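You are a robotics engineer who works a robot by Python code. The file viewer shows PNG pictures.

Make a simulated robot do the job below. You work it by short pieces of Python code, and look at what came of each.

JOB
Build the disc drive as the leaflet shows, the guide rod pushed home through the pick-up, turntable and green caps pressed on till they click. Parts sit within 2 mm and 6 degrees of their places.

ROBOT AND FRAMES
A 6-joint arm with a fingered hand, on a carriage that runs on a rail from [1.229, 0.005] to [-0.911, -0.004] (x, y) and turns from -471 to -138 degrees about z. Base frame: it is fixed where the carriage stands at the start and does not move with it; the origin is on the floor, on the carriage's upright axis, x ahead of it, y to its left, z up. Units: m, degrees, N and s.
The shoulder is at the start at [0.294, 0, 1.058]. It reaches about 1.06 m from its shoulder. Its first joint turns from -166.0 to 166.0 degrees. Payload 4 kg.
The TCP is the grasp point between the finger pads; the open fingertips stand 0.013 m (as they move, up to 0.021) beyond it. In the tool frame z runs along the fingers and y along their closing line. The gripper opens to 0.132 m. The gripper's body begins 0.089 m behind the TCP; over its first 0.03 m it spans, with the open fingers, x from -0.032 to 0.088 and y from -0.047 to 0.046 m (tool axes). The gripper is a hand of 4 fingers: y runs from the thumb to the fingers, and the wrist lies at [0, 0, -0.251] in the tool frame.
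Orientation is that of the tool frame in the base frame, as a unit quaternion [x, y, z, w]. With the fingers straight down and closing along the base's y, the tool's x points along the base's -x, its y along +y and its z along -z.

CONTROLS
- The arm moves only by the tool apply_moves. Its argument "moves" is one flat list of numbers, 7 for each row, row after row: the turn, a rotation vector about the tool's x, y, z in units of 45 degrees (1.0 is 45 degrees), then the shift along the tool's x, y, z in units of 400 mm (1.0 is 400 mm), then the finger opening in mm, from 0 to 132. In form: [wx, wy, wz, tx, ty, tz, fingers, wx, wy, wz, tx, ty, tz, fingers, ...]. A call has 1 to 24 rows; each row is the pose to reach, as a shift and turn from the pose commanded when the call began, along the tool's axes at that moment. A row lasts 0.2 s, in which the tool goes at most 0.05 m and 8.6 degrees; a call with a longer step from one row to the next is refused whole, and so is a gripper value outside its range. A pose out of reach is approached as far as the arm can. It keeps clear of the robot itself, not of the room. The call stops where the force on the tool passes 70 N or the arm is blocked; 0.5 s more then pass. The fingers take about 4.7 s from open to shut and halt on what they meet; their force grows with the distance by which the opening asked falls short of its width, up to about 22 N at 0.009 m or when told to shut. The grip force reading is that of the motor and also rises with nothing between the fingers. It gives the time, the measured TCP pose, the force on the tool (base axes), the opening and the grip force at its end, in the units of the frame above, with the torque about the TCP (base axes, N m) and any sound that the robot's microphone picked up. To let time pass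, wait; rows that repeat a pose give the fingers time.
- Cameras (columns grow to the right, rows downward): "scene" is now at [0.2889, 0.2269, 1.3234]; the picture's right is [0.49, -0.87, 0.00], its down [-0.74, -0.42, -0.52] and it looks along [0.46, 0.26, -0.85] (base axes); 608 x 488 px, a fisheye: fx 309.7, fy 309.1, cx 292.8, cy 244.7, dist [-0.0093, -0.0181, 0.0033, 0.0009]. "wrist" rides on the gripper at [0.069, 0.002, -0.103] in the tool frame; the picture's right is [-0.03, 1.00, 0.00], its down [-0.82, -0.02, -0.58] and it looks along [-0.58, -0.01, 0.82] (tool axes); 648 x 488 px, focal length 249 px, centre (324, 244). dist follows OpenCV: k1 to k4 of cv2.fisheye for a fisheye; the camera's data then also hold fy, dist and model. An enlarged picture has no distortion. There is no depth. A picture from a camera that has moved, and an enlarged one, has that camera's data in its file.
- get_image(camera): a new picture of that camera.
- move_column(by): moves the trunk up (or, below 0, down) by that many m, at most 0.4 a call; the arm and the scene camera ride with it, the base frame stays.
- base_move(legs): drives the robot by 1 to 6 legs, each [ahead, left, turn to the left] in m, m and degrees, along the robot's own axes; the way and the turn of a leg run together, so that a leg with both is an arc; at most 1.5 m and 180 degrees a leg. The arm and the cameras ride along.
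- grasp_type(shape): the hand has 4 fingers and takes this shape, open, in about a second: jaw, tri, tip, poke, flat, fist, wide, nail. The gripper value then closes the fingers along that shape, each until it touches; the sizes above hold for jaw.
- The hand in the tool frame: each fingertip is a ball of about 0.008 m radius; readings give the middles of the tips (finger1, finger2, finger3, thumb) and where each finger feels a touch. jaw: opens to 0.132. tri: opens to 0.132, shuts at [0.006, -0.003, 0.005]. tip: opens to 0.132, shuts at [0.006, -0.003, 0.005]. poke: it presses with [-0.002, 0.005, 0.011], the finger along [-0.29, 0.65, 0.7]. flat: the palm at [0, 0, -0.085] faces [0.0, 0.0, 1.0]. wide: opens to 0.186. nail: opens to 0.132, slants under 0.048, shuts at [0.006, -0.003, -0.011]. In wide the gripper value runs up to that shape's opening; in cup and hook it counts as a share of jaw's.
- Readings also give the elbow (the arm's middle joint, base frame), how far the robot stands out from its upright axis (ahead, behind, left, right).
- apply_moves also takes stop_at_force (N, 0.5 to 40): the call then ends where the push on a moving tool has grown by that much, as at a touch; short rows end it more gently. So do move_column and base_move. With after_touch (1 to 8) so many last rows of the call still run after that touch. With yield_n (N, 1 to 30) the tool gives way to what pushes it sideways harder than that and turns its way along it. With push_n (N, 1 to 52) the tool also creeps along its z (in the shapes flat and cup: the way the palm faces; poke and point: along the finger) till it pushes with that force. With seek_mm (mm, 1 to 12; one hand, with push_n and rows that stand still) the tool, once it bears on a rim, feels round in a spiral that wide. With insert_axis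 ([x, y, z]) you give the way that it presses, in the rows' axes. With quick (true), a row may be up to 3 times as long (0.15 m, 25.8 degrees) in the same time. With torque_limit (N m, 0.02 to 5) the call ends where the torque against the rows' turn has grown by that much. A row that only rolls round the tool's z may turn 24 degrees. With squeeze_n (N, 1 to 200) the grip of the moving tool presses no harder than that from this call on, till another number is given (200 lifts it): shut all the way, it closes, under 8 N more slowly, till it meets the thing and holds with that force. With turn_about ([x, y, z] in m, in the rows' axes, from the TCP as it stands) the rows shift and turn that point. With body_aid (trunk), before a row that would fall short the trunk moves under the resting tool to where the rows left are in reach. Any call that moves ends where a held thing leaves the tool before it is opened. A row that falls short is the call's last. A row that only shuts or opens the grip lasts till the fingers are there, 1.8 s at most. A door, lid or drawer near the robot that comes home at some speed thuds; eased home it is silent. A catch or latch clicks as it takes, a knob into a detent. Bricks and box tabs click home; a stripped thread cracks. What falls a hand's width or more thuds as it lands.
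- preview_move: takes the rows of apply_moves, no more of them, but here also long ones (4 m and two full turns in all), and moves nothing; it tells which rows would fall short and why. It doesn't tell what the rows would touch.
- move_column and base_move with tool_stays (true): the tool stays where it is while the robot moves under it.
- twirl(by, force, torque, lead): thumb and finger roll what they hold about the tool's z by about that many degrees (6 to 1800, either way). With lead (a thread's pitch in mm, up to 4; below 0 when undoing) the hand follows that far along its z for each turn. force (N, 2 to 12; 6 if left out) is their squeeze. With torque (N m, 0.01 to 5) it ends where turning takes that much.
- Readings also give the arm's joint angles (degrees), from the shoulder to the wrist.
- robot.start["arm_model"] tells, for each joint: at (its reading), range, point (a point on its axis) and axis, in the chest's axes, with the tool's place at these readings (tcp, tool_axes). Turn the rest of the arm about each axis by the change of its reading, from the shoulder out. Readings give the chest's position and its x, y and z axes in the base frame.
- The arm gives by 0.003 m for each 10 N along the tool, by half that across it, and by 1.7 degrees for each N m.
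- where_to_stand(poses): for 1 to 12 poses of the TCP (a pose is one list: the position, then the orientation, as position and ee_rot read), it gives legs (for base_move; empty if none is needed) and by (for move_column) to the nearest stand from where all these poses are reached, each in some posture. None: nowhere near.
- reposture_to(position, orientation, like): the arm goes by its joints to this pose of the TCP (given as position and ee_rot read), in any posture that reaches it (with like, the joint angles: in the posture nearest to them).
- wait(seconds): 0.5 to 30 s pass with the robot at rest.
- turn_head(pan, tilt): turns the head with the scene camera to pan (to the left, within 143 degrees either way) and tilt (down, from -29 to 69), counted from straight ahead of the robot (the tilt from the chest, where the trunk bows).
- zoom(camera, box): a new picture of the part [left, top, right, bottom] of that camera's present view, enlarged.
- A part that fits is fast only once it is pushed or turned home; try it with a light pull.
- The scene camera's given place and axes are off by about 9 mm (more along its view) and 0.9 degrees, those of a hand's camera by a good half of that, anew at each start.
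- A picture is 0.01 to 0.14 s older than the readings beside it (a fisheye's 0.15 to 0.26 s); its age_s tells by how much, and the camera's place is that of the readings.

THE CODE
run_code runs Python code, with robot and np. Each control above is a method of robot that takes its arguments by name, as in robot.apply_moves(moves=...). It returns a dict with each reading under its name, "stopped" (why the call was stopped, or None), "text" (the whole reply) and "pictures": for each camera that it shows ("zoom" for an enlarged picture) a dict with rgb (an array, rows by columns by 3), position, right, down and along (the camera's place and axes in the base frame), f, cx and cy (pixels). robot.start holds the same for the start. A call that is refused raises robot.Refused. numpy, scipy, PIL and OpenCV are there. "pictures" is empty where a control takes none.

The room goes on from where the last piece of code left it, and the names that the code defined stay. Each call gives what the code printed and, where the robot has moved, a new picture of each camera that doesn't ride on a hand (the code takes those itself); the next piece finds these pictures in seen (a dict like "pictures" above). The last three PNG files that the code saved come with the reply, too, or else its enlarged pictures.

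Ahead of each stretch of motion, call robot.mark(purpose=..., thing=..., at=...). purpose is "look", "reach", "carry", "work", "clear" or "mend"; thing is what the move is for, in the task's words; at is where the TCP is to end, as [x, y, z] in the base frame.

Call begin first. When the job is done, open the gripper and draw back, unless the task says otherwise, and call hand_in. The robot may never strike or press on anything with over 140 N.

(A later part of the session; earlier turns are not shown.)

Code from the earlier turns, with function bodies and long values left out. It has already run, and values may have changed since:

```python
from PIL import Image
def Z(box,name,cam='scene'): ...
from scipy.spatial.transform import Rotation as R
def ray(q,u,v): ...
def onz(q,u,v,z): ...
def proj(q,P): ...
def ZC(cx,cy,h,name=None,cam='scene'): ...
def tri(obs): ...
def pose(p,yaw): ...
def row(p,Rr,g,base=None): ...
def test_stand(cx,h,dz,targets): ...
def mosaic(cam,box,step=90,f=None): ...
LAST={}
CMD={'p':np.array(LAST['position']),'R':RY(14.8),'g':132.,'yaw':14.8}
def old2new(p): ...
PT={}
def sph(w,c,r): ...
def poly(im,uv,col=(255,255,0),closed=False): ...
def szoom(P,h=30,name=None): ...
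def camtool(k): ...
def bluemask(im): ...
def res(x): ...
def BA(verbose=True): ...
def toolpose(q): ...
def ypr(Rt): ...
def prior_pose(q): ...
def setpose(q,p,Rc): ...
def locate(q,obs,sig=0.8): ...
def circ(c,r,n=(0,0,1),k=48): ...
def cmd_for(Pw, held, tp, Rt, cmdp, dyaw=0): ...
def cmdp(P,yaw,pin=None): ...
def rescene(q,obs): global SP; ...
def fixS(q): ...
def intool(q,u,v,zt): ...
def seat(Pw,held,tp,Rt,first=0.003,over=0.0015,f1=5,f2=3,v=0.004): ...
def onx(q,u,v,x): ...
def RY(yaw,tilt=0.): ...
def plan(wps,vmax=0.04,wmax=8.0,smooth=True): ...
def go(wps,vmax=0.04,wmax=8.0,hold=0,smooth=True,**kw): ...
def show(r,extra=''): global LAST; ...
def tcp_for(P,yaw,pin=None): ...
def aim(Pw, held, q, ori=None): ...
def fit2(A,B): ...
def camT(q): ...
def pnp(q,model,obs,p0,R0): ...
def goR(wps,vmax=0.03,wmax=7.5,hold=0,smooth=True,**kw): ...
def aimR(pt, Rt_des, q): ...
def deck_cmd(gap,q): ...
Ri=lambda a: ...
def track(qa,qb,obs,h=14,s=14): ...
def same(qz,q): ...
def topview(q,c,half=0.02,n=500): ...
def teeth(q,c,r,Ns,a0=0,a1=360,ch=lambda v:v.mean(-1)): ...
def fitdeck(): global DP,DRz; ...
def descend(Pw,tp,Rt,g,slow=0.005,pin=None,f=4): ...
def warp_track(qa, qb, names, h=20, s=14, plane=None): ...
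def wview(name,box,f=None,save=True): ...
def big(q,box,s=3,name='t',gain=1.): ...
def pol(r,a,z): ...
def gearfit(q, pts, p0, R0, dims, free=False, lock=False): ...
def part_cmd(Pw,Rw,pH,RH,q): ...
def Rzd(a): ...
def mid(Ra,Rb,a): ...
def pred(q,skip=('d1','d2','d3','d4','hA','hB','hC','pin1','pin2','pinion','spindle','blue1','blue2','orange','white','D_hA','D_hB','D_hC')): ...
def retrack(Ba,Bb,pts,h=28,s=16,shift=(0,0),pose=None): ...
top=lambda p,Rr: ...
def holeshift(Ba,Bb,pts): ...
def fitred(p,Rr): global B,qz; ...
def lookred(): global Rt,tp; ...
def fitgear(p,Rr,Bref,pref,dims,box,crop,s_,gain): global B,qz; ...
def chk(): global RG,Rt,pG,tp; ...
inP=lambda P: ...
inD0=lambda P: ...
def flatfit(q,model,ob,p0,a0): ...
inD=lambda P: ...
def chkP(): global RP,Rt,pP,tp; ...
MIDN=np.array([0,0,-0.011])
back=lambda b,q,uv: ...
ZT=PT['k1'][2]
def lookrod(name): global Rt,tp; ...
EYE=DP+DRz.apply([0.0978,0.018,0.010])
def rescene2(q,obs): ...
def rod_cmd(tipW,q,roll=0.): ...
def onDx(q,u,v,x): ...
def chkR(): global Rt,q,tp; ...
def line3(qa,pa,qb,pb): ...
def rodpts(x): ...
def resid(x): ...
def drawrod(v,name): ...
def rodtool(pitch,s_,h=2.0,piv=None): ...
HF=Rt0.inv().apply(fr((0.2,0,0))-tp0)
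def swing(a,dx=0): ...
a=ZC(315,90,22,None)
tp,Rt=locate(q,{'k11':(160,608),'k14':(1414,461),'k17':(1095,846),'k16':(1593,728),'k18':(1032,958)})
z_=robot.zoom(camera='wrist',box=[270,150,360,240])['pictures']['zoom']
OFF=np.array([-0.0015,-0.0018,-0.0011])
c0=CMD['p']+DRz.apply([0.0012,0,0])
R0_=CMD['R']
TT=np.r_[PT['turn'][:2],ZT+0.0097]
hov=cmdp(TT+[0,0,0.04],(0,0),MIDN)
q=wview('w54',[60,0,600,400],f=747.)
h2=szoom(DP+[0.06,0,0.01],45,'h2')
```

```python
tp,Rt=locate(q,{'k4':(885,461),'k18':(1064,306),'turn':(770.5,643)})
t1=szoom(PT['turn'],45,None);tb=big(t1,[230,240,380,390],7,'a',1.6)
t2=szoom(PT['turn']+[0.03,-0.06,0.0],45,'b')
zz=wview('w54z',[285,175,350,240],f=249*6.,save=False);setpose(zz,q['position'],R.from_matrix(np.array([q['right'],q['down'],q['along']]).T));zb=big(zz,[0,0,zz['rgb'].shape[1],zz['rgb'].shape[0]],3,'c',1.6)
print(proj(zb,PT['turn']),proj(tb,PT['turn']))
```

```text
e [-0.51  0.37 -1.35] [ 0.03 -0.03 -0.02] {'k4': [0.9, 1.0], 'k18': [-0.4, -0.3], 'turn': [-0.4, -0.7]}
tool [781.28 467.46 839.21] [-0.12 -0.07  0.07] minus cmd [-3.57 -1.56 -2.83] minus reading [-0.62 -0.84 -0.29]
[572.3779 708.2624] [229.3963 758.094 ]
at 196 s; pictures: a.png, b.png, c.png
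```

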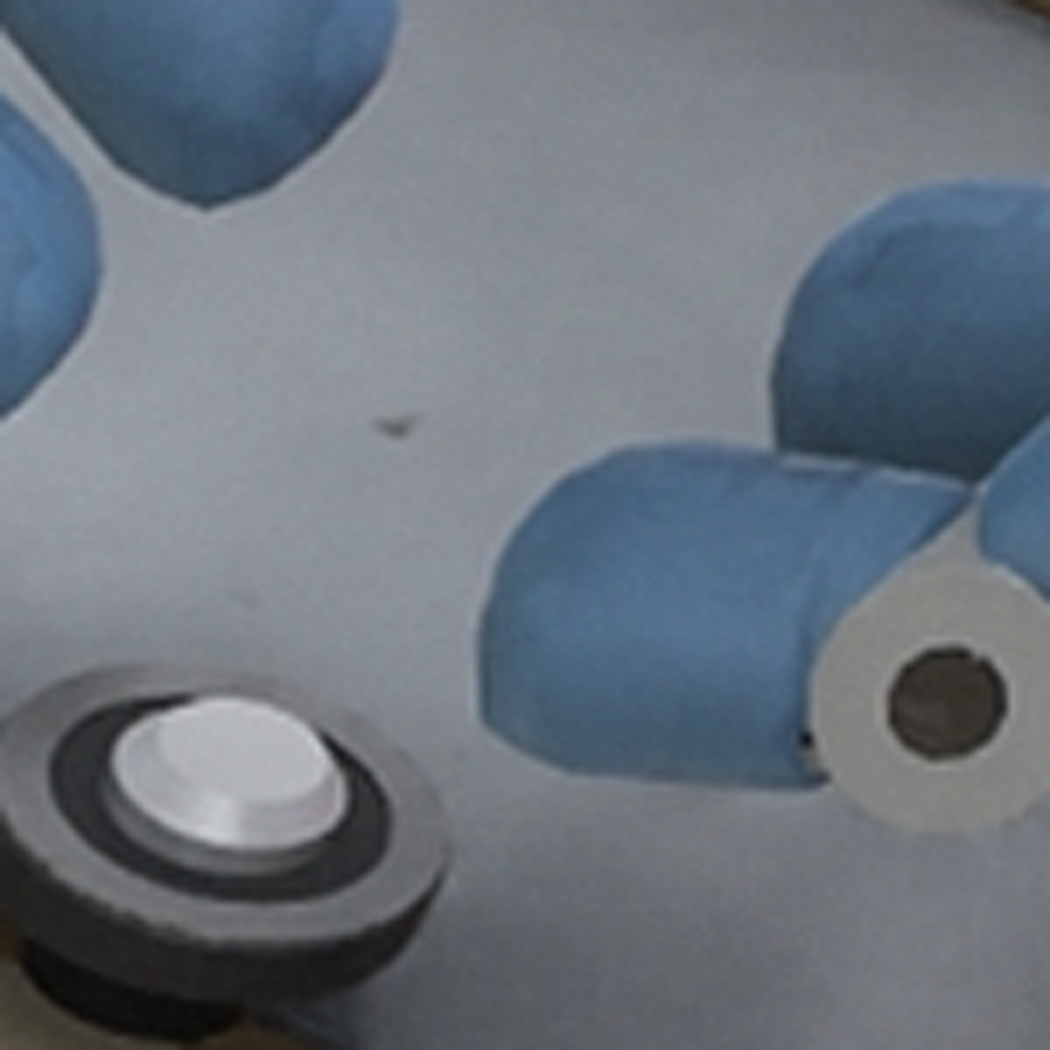

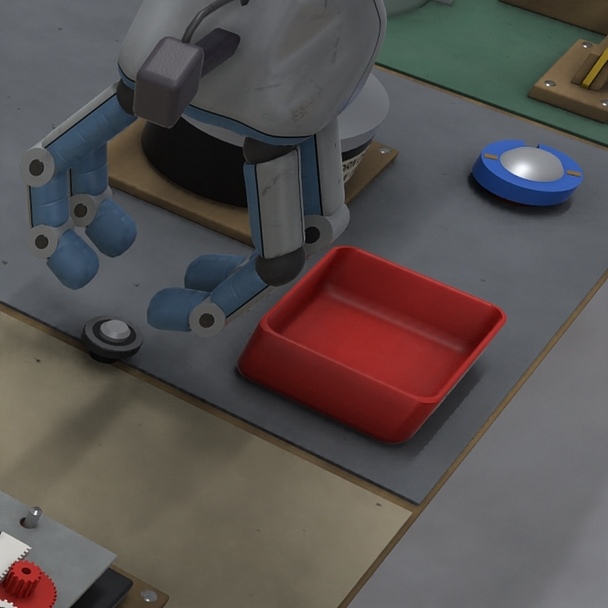

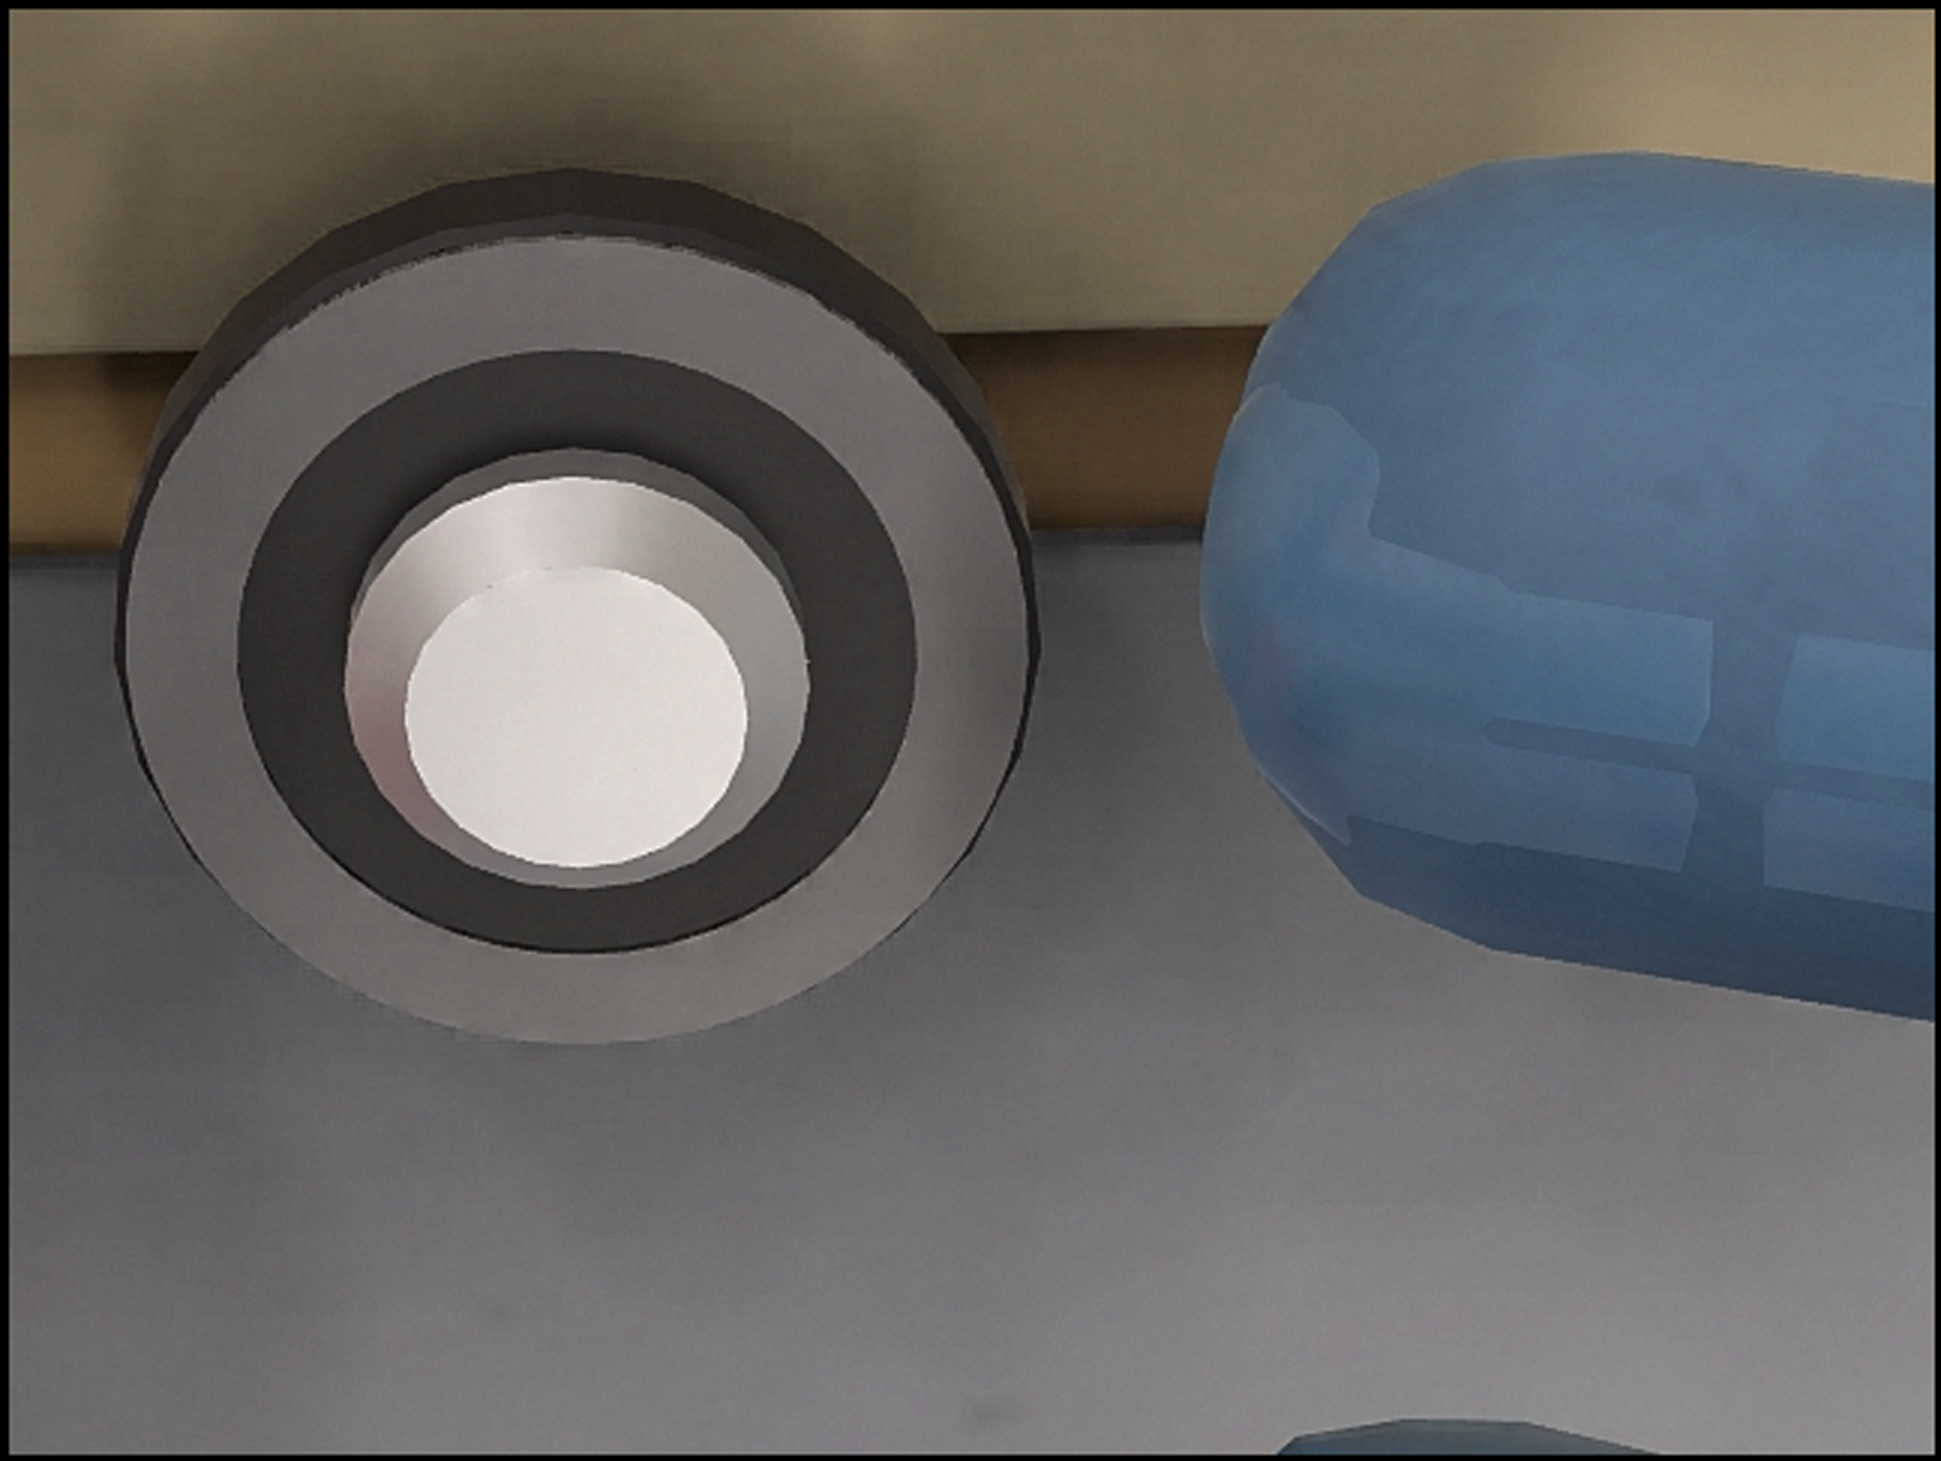

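```python
top=onz(zb,576,721,PT['turn'][2]);print('top',top)
def ring(v,uc,v0,v1,ax):
    f=lambda z:((onz(v,uc-4,v0,z)+onz(v,uc+4,v1,z))/2-ax)[0]
    from scipy.optimize import brentq
    z=brentq(f,ZT-0.01,ZT+0.03);return round((z-ZT)*1000,2),round(np.linalg.norm(onz(v,uc,v0,z)-onz(v,uc,v1,z))*1000,2)
top=(onz(zb,574,566,PT['turn'][2])+onz(zb,578,867,PT['turn'][2]))/2;print(top)
print(ring(zb,576,566,867,top),ring(zb,576,476,888,top),ring(zb,576,235,1044,top),ring(zb,576,349,953,top))
for vv in (214,168):
    print([ (z,round(np.linalg.norm((onz(zb,570,vv,ZT+z/1000)-top)[:2])*1000,2)) for z in (6,7,8,9,10,11,12)])
print('tray rim corner',tri([(q,566,832),(t2,264,324)]),'far corner',tri([(q,583,1073),(t2,337,248)]),'foot',onz(t2,238,372,ZT),onz(q,540,748,ZT))
```

```text
top [0.7838 0.4673 0.8181]
[0.7838 0.4673 0.8181]
(np.float64(15.82), np.float64(10.7)) (np.float64(13.76), np.float64(14.74)) (np.float64(12.1), np.float64(29.04)) (np.float64(12.17), np.float64(21.71))
[(6, np.float64(12.64)), (7, np.float64(13.06)), (8, np.float64(13.48)), (9, np.float64(13.89)), (10, np.float64(14.31)), (11, np.float64(14.73)), (12, np.float64(15.14))]
[(6, np.float64(14.16)), (7, np.float64(14.57)), (8, np.float64(14.97)), (9, np.float64(15.38)), (10, np.float64(15.78)), (11, np.float64(16.19)), (12, np.float64(16.59))]
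tray rim corner (array([0.8373, 0.4154, 0.8152]), array([3.7, 3.7])) far corner (array([0.9089, 0.4119, 0.8288]), array([0.7, 0.7])) foot [0.8188 0.4091 0.8022] [0.8186 0.4123 0.8022]
at 196 s; pictures: none, as the robot has not moved
```

```python
TT=np.r_[top[:2],ZT+0.0098]
pc=aim(TT,MIDN,q,(-12,0));print(pc-CMD['p'])
goR([(pc+[0,0,0.016],RY(-12),26)],vmax=0.008,wmax=4)
goR([(pc,RY(-12),26)],vmax=0.004,hold=2,stop_at_force=2.5)
q=wview('w55',[60,0,600,400],f=747.);pred(q)
t1=szoom(PT['turn']+[0,0,-0.01],45,None);tb=big(t1,[130,180,430,460],4,'a',1.4)
```

```text
[ 0.0025 -0.0001 -0.0382]
t 197.0 p [0.7857 0.4671 0.8171] cmd [0.7874 0.4689 0.8199] F [0.6, 0.5, 0.9] T [-0.01, -0.02, -0.03] open 0.0263 gf 0.0 
t 198.4 p [0.7841 0.4687 0.803 ] cmd [0.7874 0.4689 0.8039] F [0.2, 0.4, 0.3] T [0.01, 0.0, 0.03] open 0.0263 gf 0.0 
    | mean force: [-0.57, -0.3, -0.14]
{'k4': (871, 483), 'turn': (764, 742), 'hf1': (1000, 265), 'hf2': (959, 285), 'hr1': (1013, 442), 'hr2': (973, 455), 'k18': (1077, 217)}
at 198 s; pictures: scene, w55.png, a.png
```

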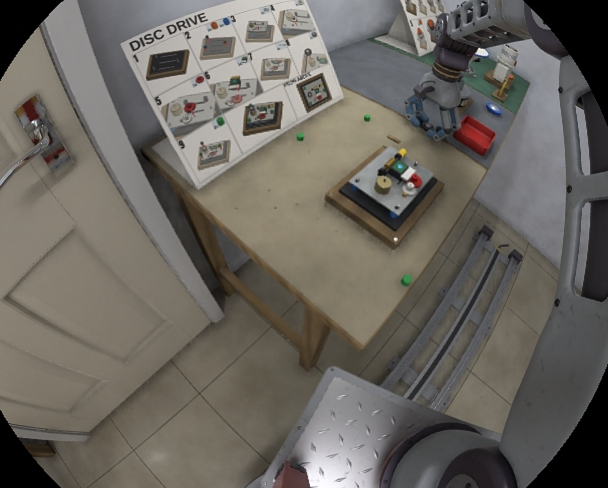

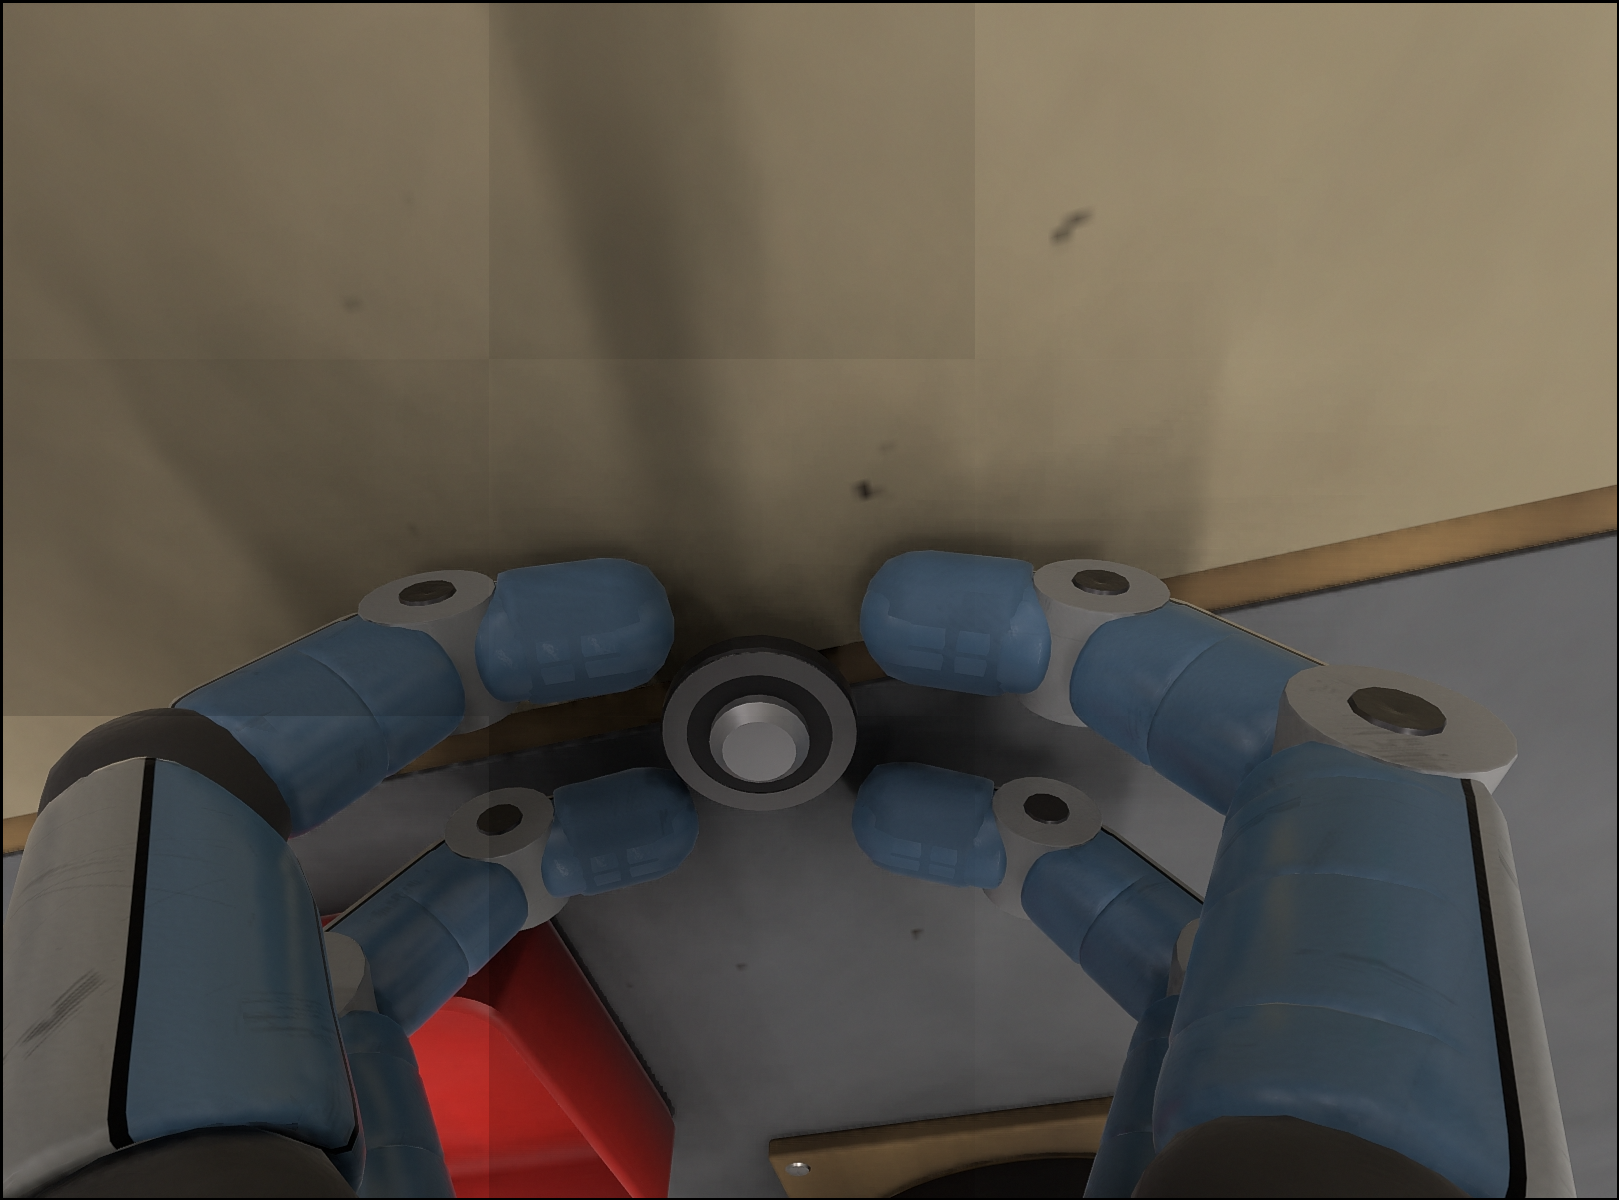

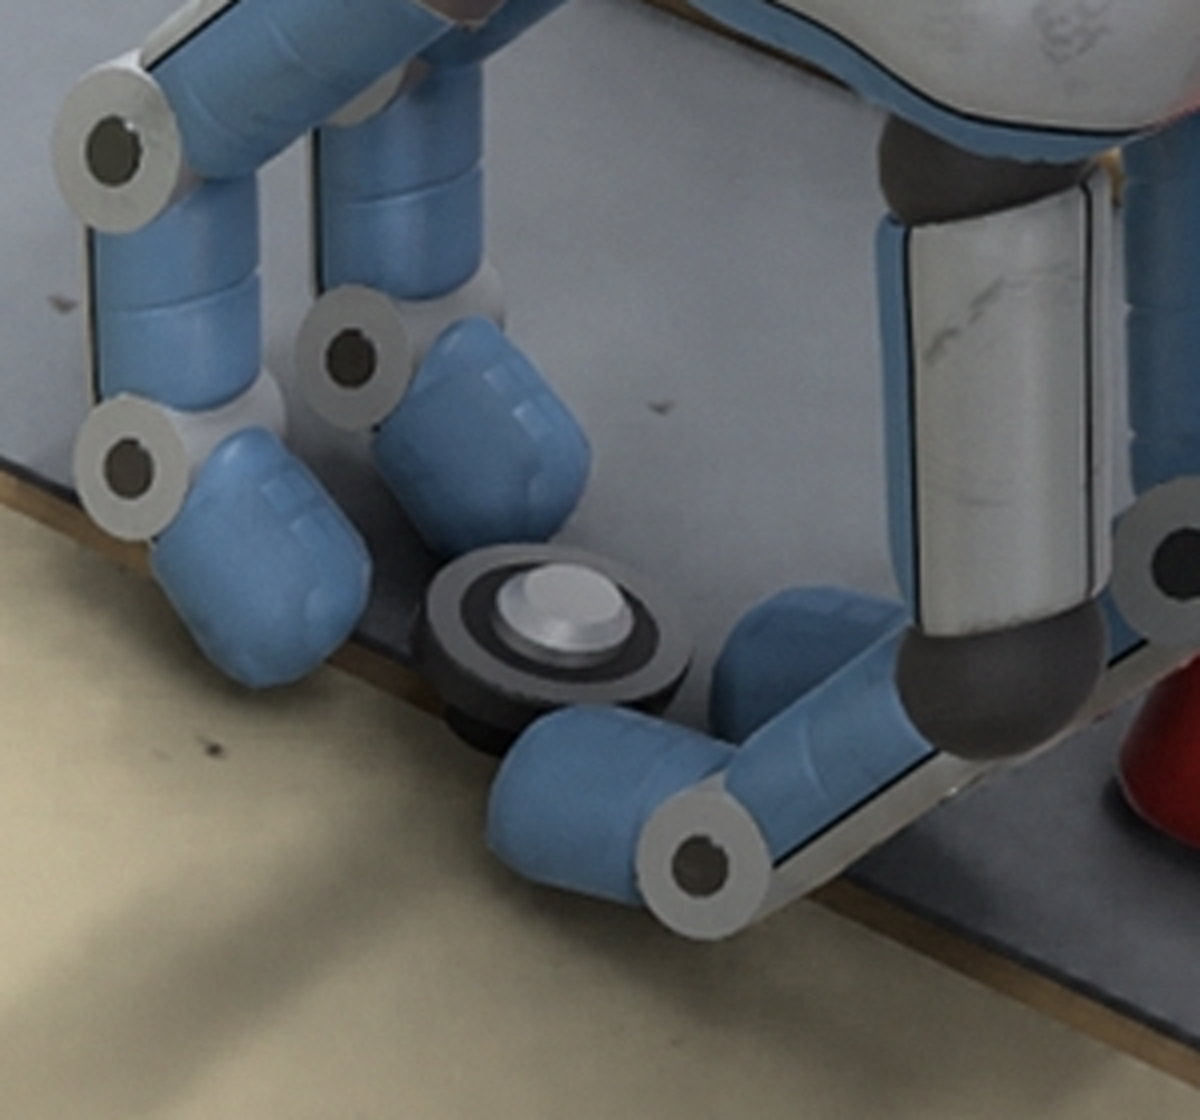

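```python
PT['turn']=top
tp,Rt=locate(q,{'k4':(864,490),'k18':(1071,226),'turn':(759,752)})
print('mid-TT',(tp+Rt.apply(MIDN)-TT)*1000)
z=ZT+0.0116;print('dia',np.linalg.norm(onz(q,661.5,732,z)-onz(q,858,732,z))*1000)
for a,b in [((427,593),(699,867)),((1100,582),(128,468)),((1046,808),(350,357))]:
    P,e=tri([(q,*a),(tb,*b)]);print(np.round(Rt.inv().apply(P-tp)*1000,1),(P[2]-ZT)*1000,e)
print(LAST['fingertips'])
```

```text
e [-0.47  1.1  -0.69] [-0.01 -0.04  0.1 ] {'k4': [1.1, 0.5], 'k18': [-0.5, -0.4], 'turn': [-0.2, -0.2]}
tool [784.57 468.49 801.73] [-11.93  -0.05   0.01] minus cmd [-2.79 -0.4  -2.13] minus reading [ 0.47 -0.21 -1.27]
mid-TT [0.7873 1.167  0.6932]
dia 29.273999672981358
[ 26.3 -41.6 -16.8] 16.25943175841227 [0.2 0.2]
[ 27.2  41.3 -18.8] 18.254032137231533 [0. 0.]
[ -8.5  40.9 -19.6] 19.07924673731287 [0.1 0.1]
[[0.018, 0.0214, -0.0108], [-0.0183, 0.0207, -0.0109], [-0.0186, -0.0215, -0.0111], [0.019, -0.0208, -0.0107]]
at 198 s; pictures: none, as the robot has not moved
```

```python
goR([(CMD['p']+[-0.0004,-0.0009,-0.0015],CMD['R'],22)],vmax=0.002,hold=1,stop_at_force=2.5)
goR([(CMD['p'],CMD['R'],0)],hold=1,squeeze_n=7)
print(LAST['fingertips'])
q=wview('w56',[60,0,600,330],f=747.);pred(q)
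t1=szoom(PT['turn']+[0,0,-0.01],45,None);tb=big(t1,[130,180,430,460],4,'a',1.4)
```

```text
t 199.4 p [0.7845 0.4656 0.802 ] cmd [0.787  0.468  0.8024] F [0.1, 0.5, 0.2] T [0.01, -0.01, 0.03] open 0.0207 gf 0.0 
t 200.9 p [0.7845 0.4656 0.8019] cmd [0.787  0.468  0.8024] F [-0.3, -0.5, -1.3] T [-0.01, 0.03, -0.02] open 0.0058 gf 7.4 
    | mean force: [0.2, 0.03, 0.1] | touch: [[0.0142, 0.0061, -0.0123], [-0.0136, 0.0045, -0.0121], [-0.0141, -0.0067, -0.0119], [0.0135, -0.0068, -0.0119]]
[[0.0178, 0.0089, -0.0125], [-0.0174, 0.0093, -0.0118], [-0.0178, -0.0091, -0.0125], [0.018, -0.0099, -0.0123]]
{'k4': (883, 496), 'turn': (775, 758), 'hf1': (1017, 281), 'hf2': (975, 300), 'hr1': (1028, 456), 'hr2': (987, 469), 'k18': (1093, 231)}
at 201 s; pictures: scene, w56.png, a.png
```

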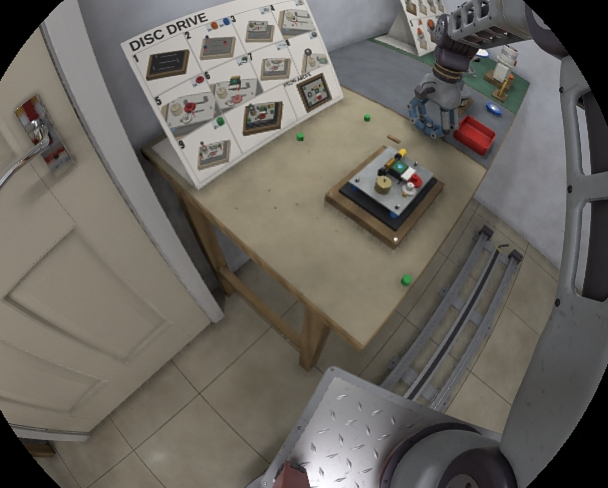

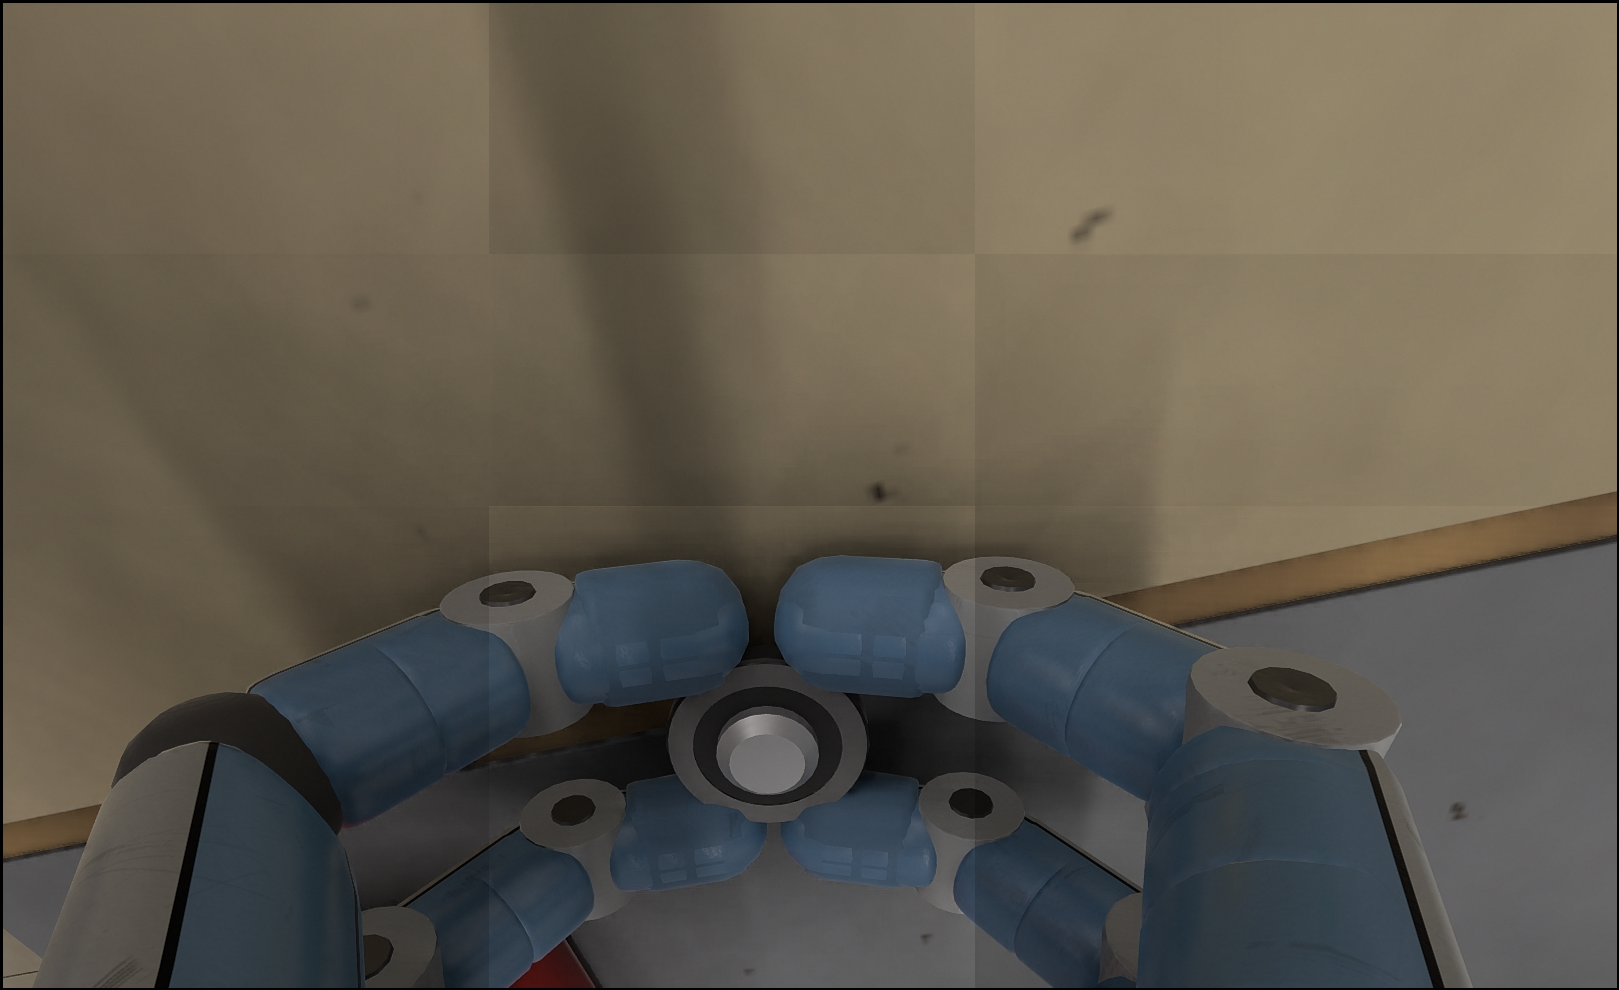

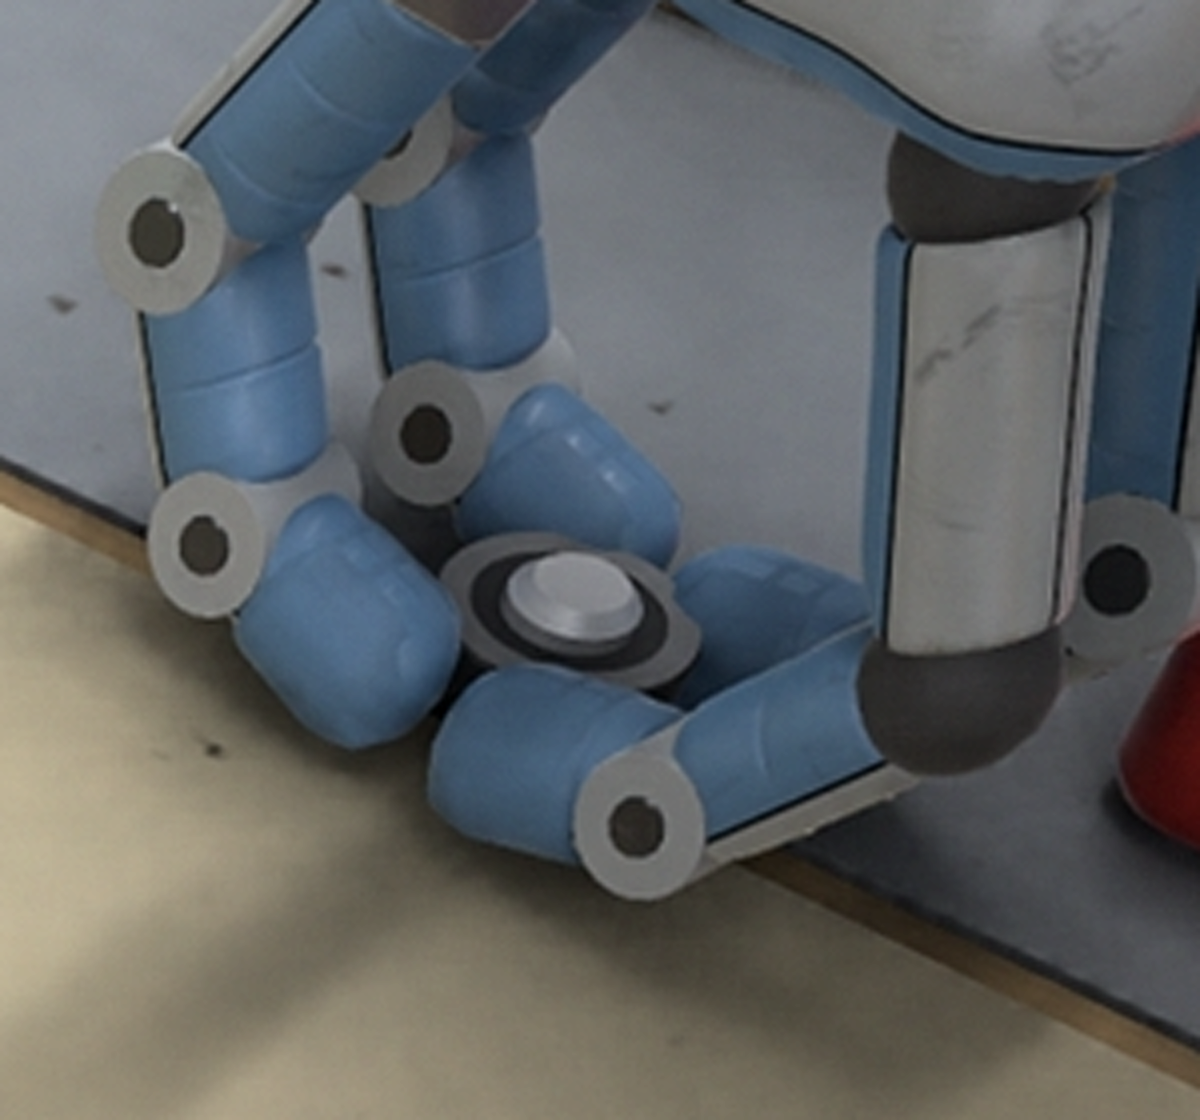

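```python
s0=szoom(DP+[0.03,0,0.01],45,None)
for n in ['D_spindle','postA','postB','postC','D_d1','D_d2','D_pin1']: print(n,np.round(proj(s0,PT[n]),1))
big(s0,[0,150,608,608],2,'a',1.3)
SP=PT['D_spindle'].copy();HT=np.array([0,-0.0003,-0.0025]) # hub bottom in the tool frame
OFF=np.array([-0.0012,-0.001,-0.0012])
hov=cmdp(SP+[0,0,0.007],(0,0),HT)
robot.mark(purpose='carry',thing='turntable',at=[float(x) for x in tcp_for(SP-[0,0,0.007],(0,0),HT)])
c=CMD['p'].copy()
goR([(c+[0,0,0.016],CMD['R'],0)],vmax=0.008)
assert 'touch' in LAST
goR([(c+[-0.02,-0.003,0.05],RY(-11),0),(np.r_[0.63,0.447,hov[2]+0.012],RY(-5),0),(hov+[0.02,0.003,0.012],RY(0),0),(hov,RY(0),0)],vmax=0.022,hold=2)
q=wview('w57',[60,0,600,330],f=747.);pred(q)
s1=szoom(DP+[0.03,0,0.01],45,None);sb=big(s1,[0,150,608,608],2,'b',1.3)
```

```text
D_spindle [267.2 319.7]
postA [344.6 476.9]
postB [101.  322.8]
postC [478.7 205.7]
D_d1 [342.3 538.2]
D_d2 [ 43.5 343.7]
D_pin1 [430.9 352.3]
t 201.7 p [0.7841 0.4663 0.8169] cmd [0.787  0.468  0.8184] F [-0.5, 0.0, 0.5] T [0.02, 0.05, -0.02] open 0.0054 gf 7.0 
    | touch: [[0.0138, 0.0066, -0.0116], [-0.0133, 0.0053, -0.0123], [-0.0136, -0.0056, -0.0122], [0.0125, -0.0069, -0.0117]]
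t 205.2 p [0.4996 0.4289 0.8736] cmd [0.5024 0.4293 0.8751] F [0.1, 0.2, 0.6] T [-0.02, 0.0, -0.04] open 0.0049 gf 6.5 
    | mean force: [-0.2, 0.0, -0.2] | touch: [[0.0143, 0.0052, -0.0123], [-0.013, 0.0056, -0.012], [-0.014, -0.006, -0.0119], [0.0139, -0.0072, -0.0106]]
{'g1': (55, 71), 'g2': (1597, 671), 'k1': (856, 42), 'k3': (1466, 892), 'k7': (1544, 611), 'k8': (1256, 446), 'lens': (1322, 712), 'postA': (551, 565), 'postB': (991, 555), 'postC': (741, 960), 'rodtip': (995, 980), 's1': (419, 334), 's2': (1116, 316), 's3': (992, 924), 's4': (585, 932), 'r3a': (961, 589), 'r3b': (930, 842), 'D_d1': (499, 493), 'D_d2': (1047, 481), 'D_d3': (965, 951), 'D_d4': (615, 958), 'D_spindle': (776, 684), 'D_pin1': (614, 787), 'D_pin2': (646, 856), 'D_pinion': (610, 698), 'k11': (414, 883), 'k12': (525, 147), 'k13': (707, 53), 'k9': (491, 698), 'ga': (1360, 729), 'gb': (1271, 745), 'gc': (1281, 689), 'gd': (1375, 671), 'k14': (1219, 794), 'k15': (1445, 596), 'k16': (1348, 916), 'P_ga': (825, 821), 'P_gb': (824, 894), 'P_gc': (744, 896), 'P_gd': (738, 823)}
Traceback (most recent call last):
  File "code142", line 13, in <module>
    s1=szoom(DP+[0.03,0,0.01],45,None);sb=big(s1,[0,150,608,608],2,'b',1.3)
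  File "code19", line 7, in szoom
    q=fixS(ZC(u,v,h,name));q['cam']='scene';return q
  File "code33", line 9, in fixS
    def fixS(q): q.update(SP);return q
                 ~~~~~~~~^^^^
TypeError: cannot convert dictionary update sequence element #0 to a sequence
at 205 s; pictures: scene, a.png, w57.png
```

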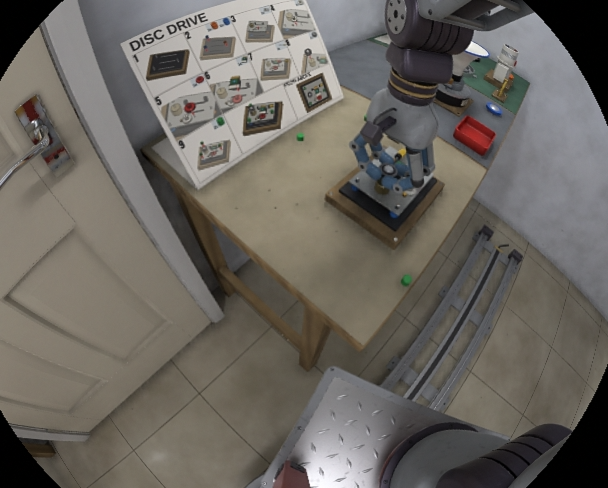

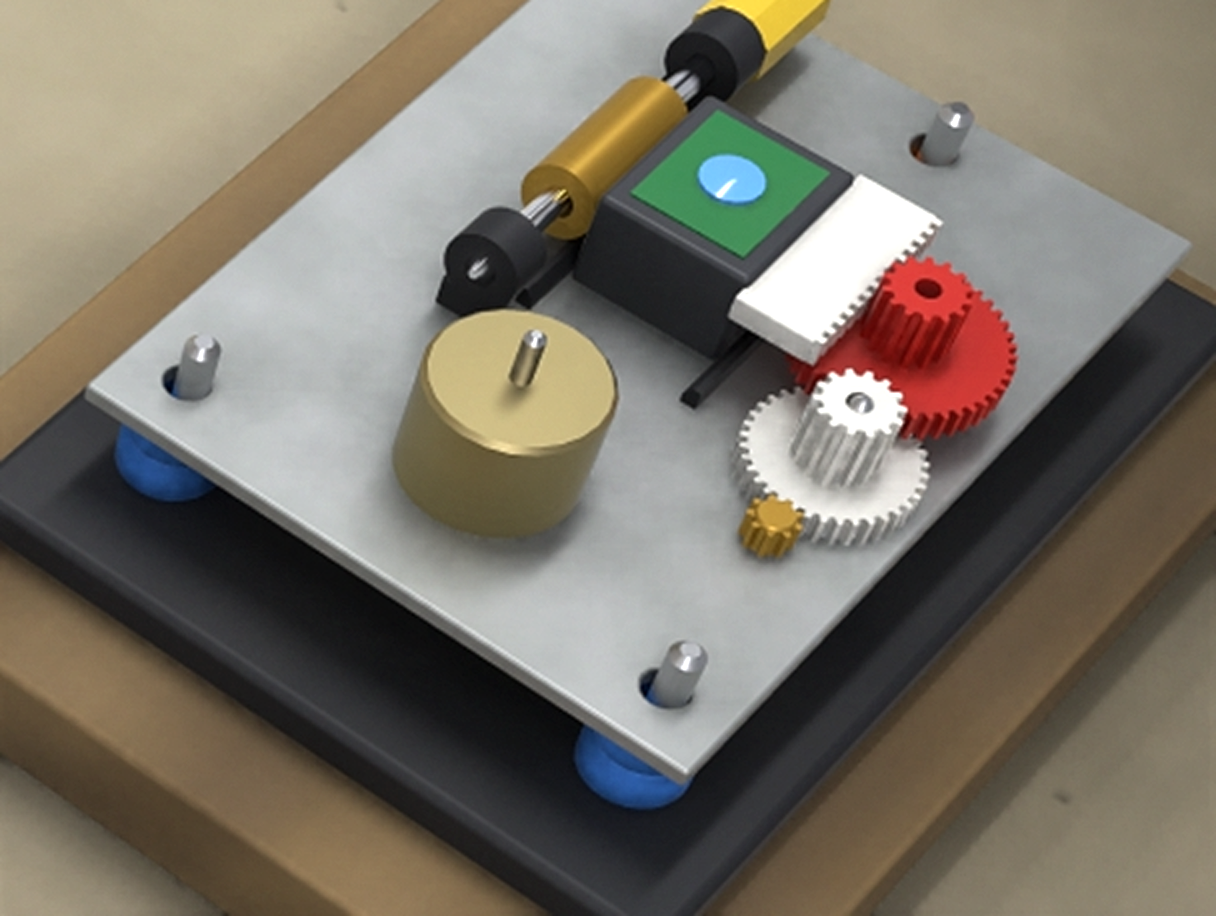

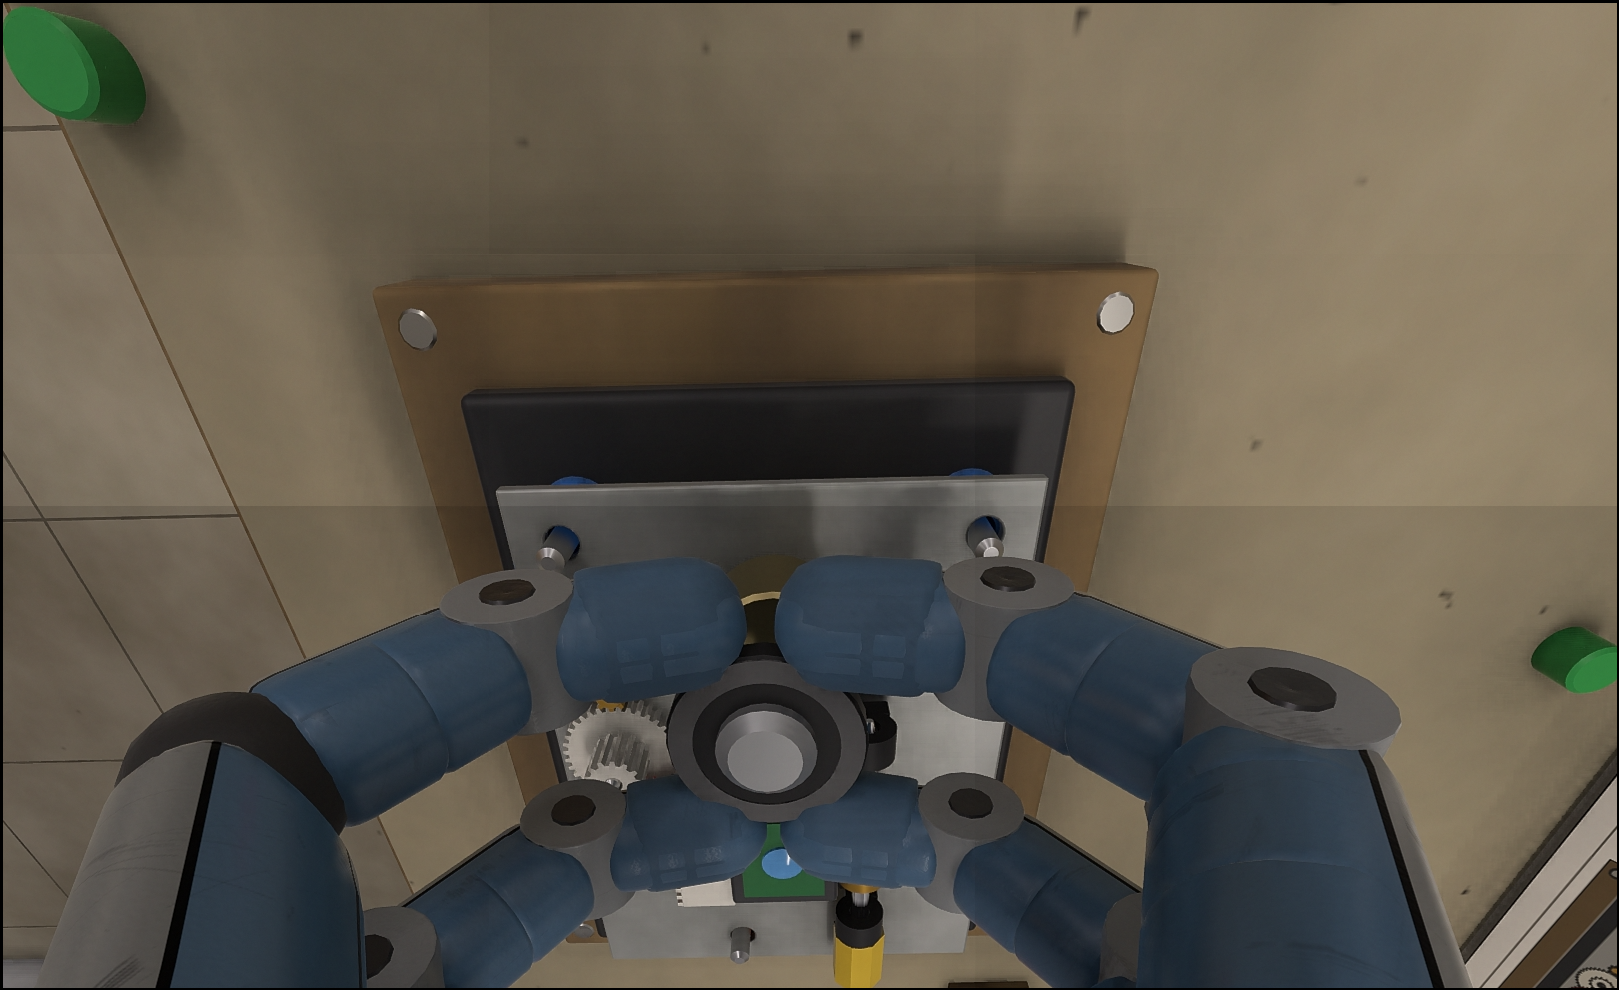

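```python
SP={k:s0[k] for k in ('position','right','down','along')}
SPN=PT['D_spindle'].copy()
s1=szoom(DP+[0.03,0,0.01],45,None);sb=big(s1,[150,150,450,450],4,'b',1.5)
tp,Rt=locate(q,{'k1':(855,38),'k7':(1543.5,609),'k8':(1256,444),'postA':(549,562),'postB':(991,552),'postC':(740,958),'s1':(417,330),'s2':(1116,314),'k12':(522,142),'k13':(706,48),'g1':(47,62)})
for n,uv in {'D_d1':(497,491),'D_d2':(1048,479)}.items(): print(n,inD(onz(q,*uv,PT[n][2])),inD(PT[n]))
def wzoom(q,box,s=3,name='c',gain=1.6):
    zz=mosaic('wrist',box,f=249*6.);zz.update({k:q[k] for k in ('position','right','down','along')});return big(zz,[0,0,zz['rgb'].shape[1],zz['rgb'].shape[0]],s,name,gain)
zb=wzoom(q,[276,190,356,280],2.5,'c',2.)
```

```text
e [ 0.55  0.19 -0.14] [ 0.14 -0.16  0.12] {'k1': [0.3, -0.9], 'k7': [-1.3, 0.4], 'k8': [0.1, 0.1], 'postA': [-0.3, 0.3], 'postB': [0.2, 0.4], 'postC': [-0.1, 0.9], 's1': [-1.0, -0.2], 's2': [0.5, -0.7], 'k12': [0.5, -0.4], 'k13': [-0.5, -0.9], 'g1': [1.2, 1.7]}
tool [500.07 427.14 874.72] [-0.02 -0.11  0.02] minus cmd [-2.32 -2.2  -0.38] minus reading [ 0.47 -1.76  1.12]
D_d1 [ -9.58 -48.69  -0.07] [ -9.83 -48.63  -0.07]
D_d2 [-9.58 48.7  -0.06] [-9.67 48.57 -0.06]
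at 205 s; pictures: b.png, c.png
```

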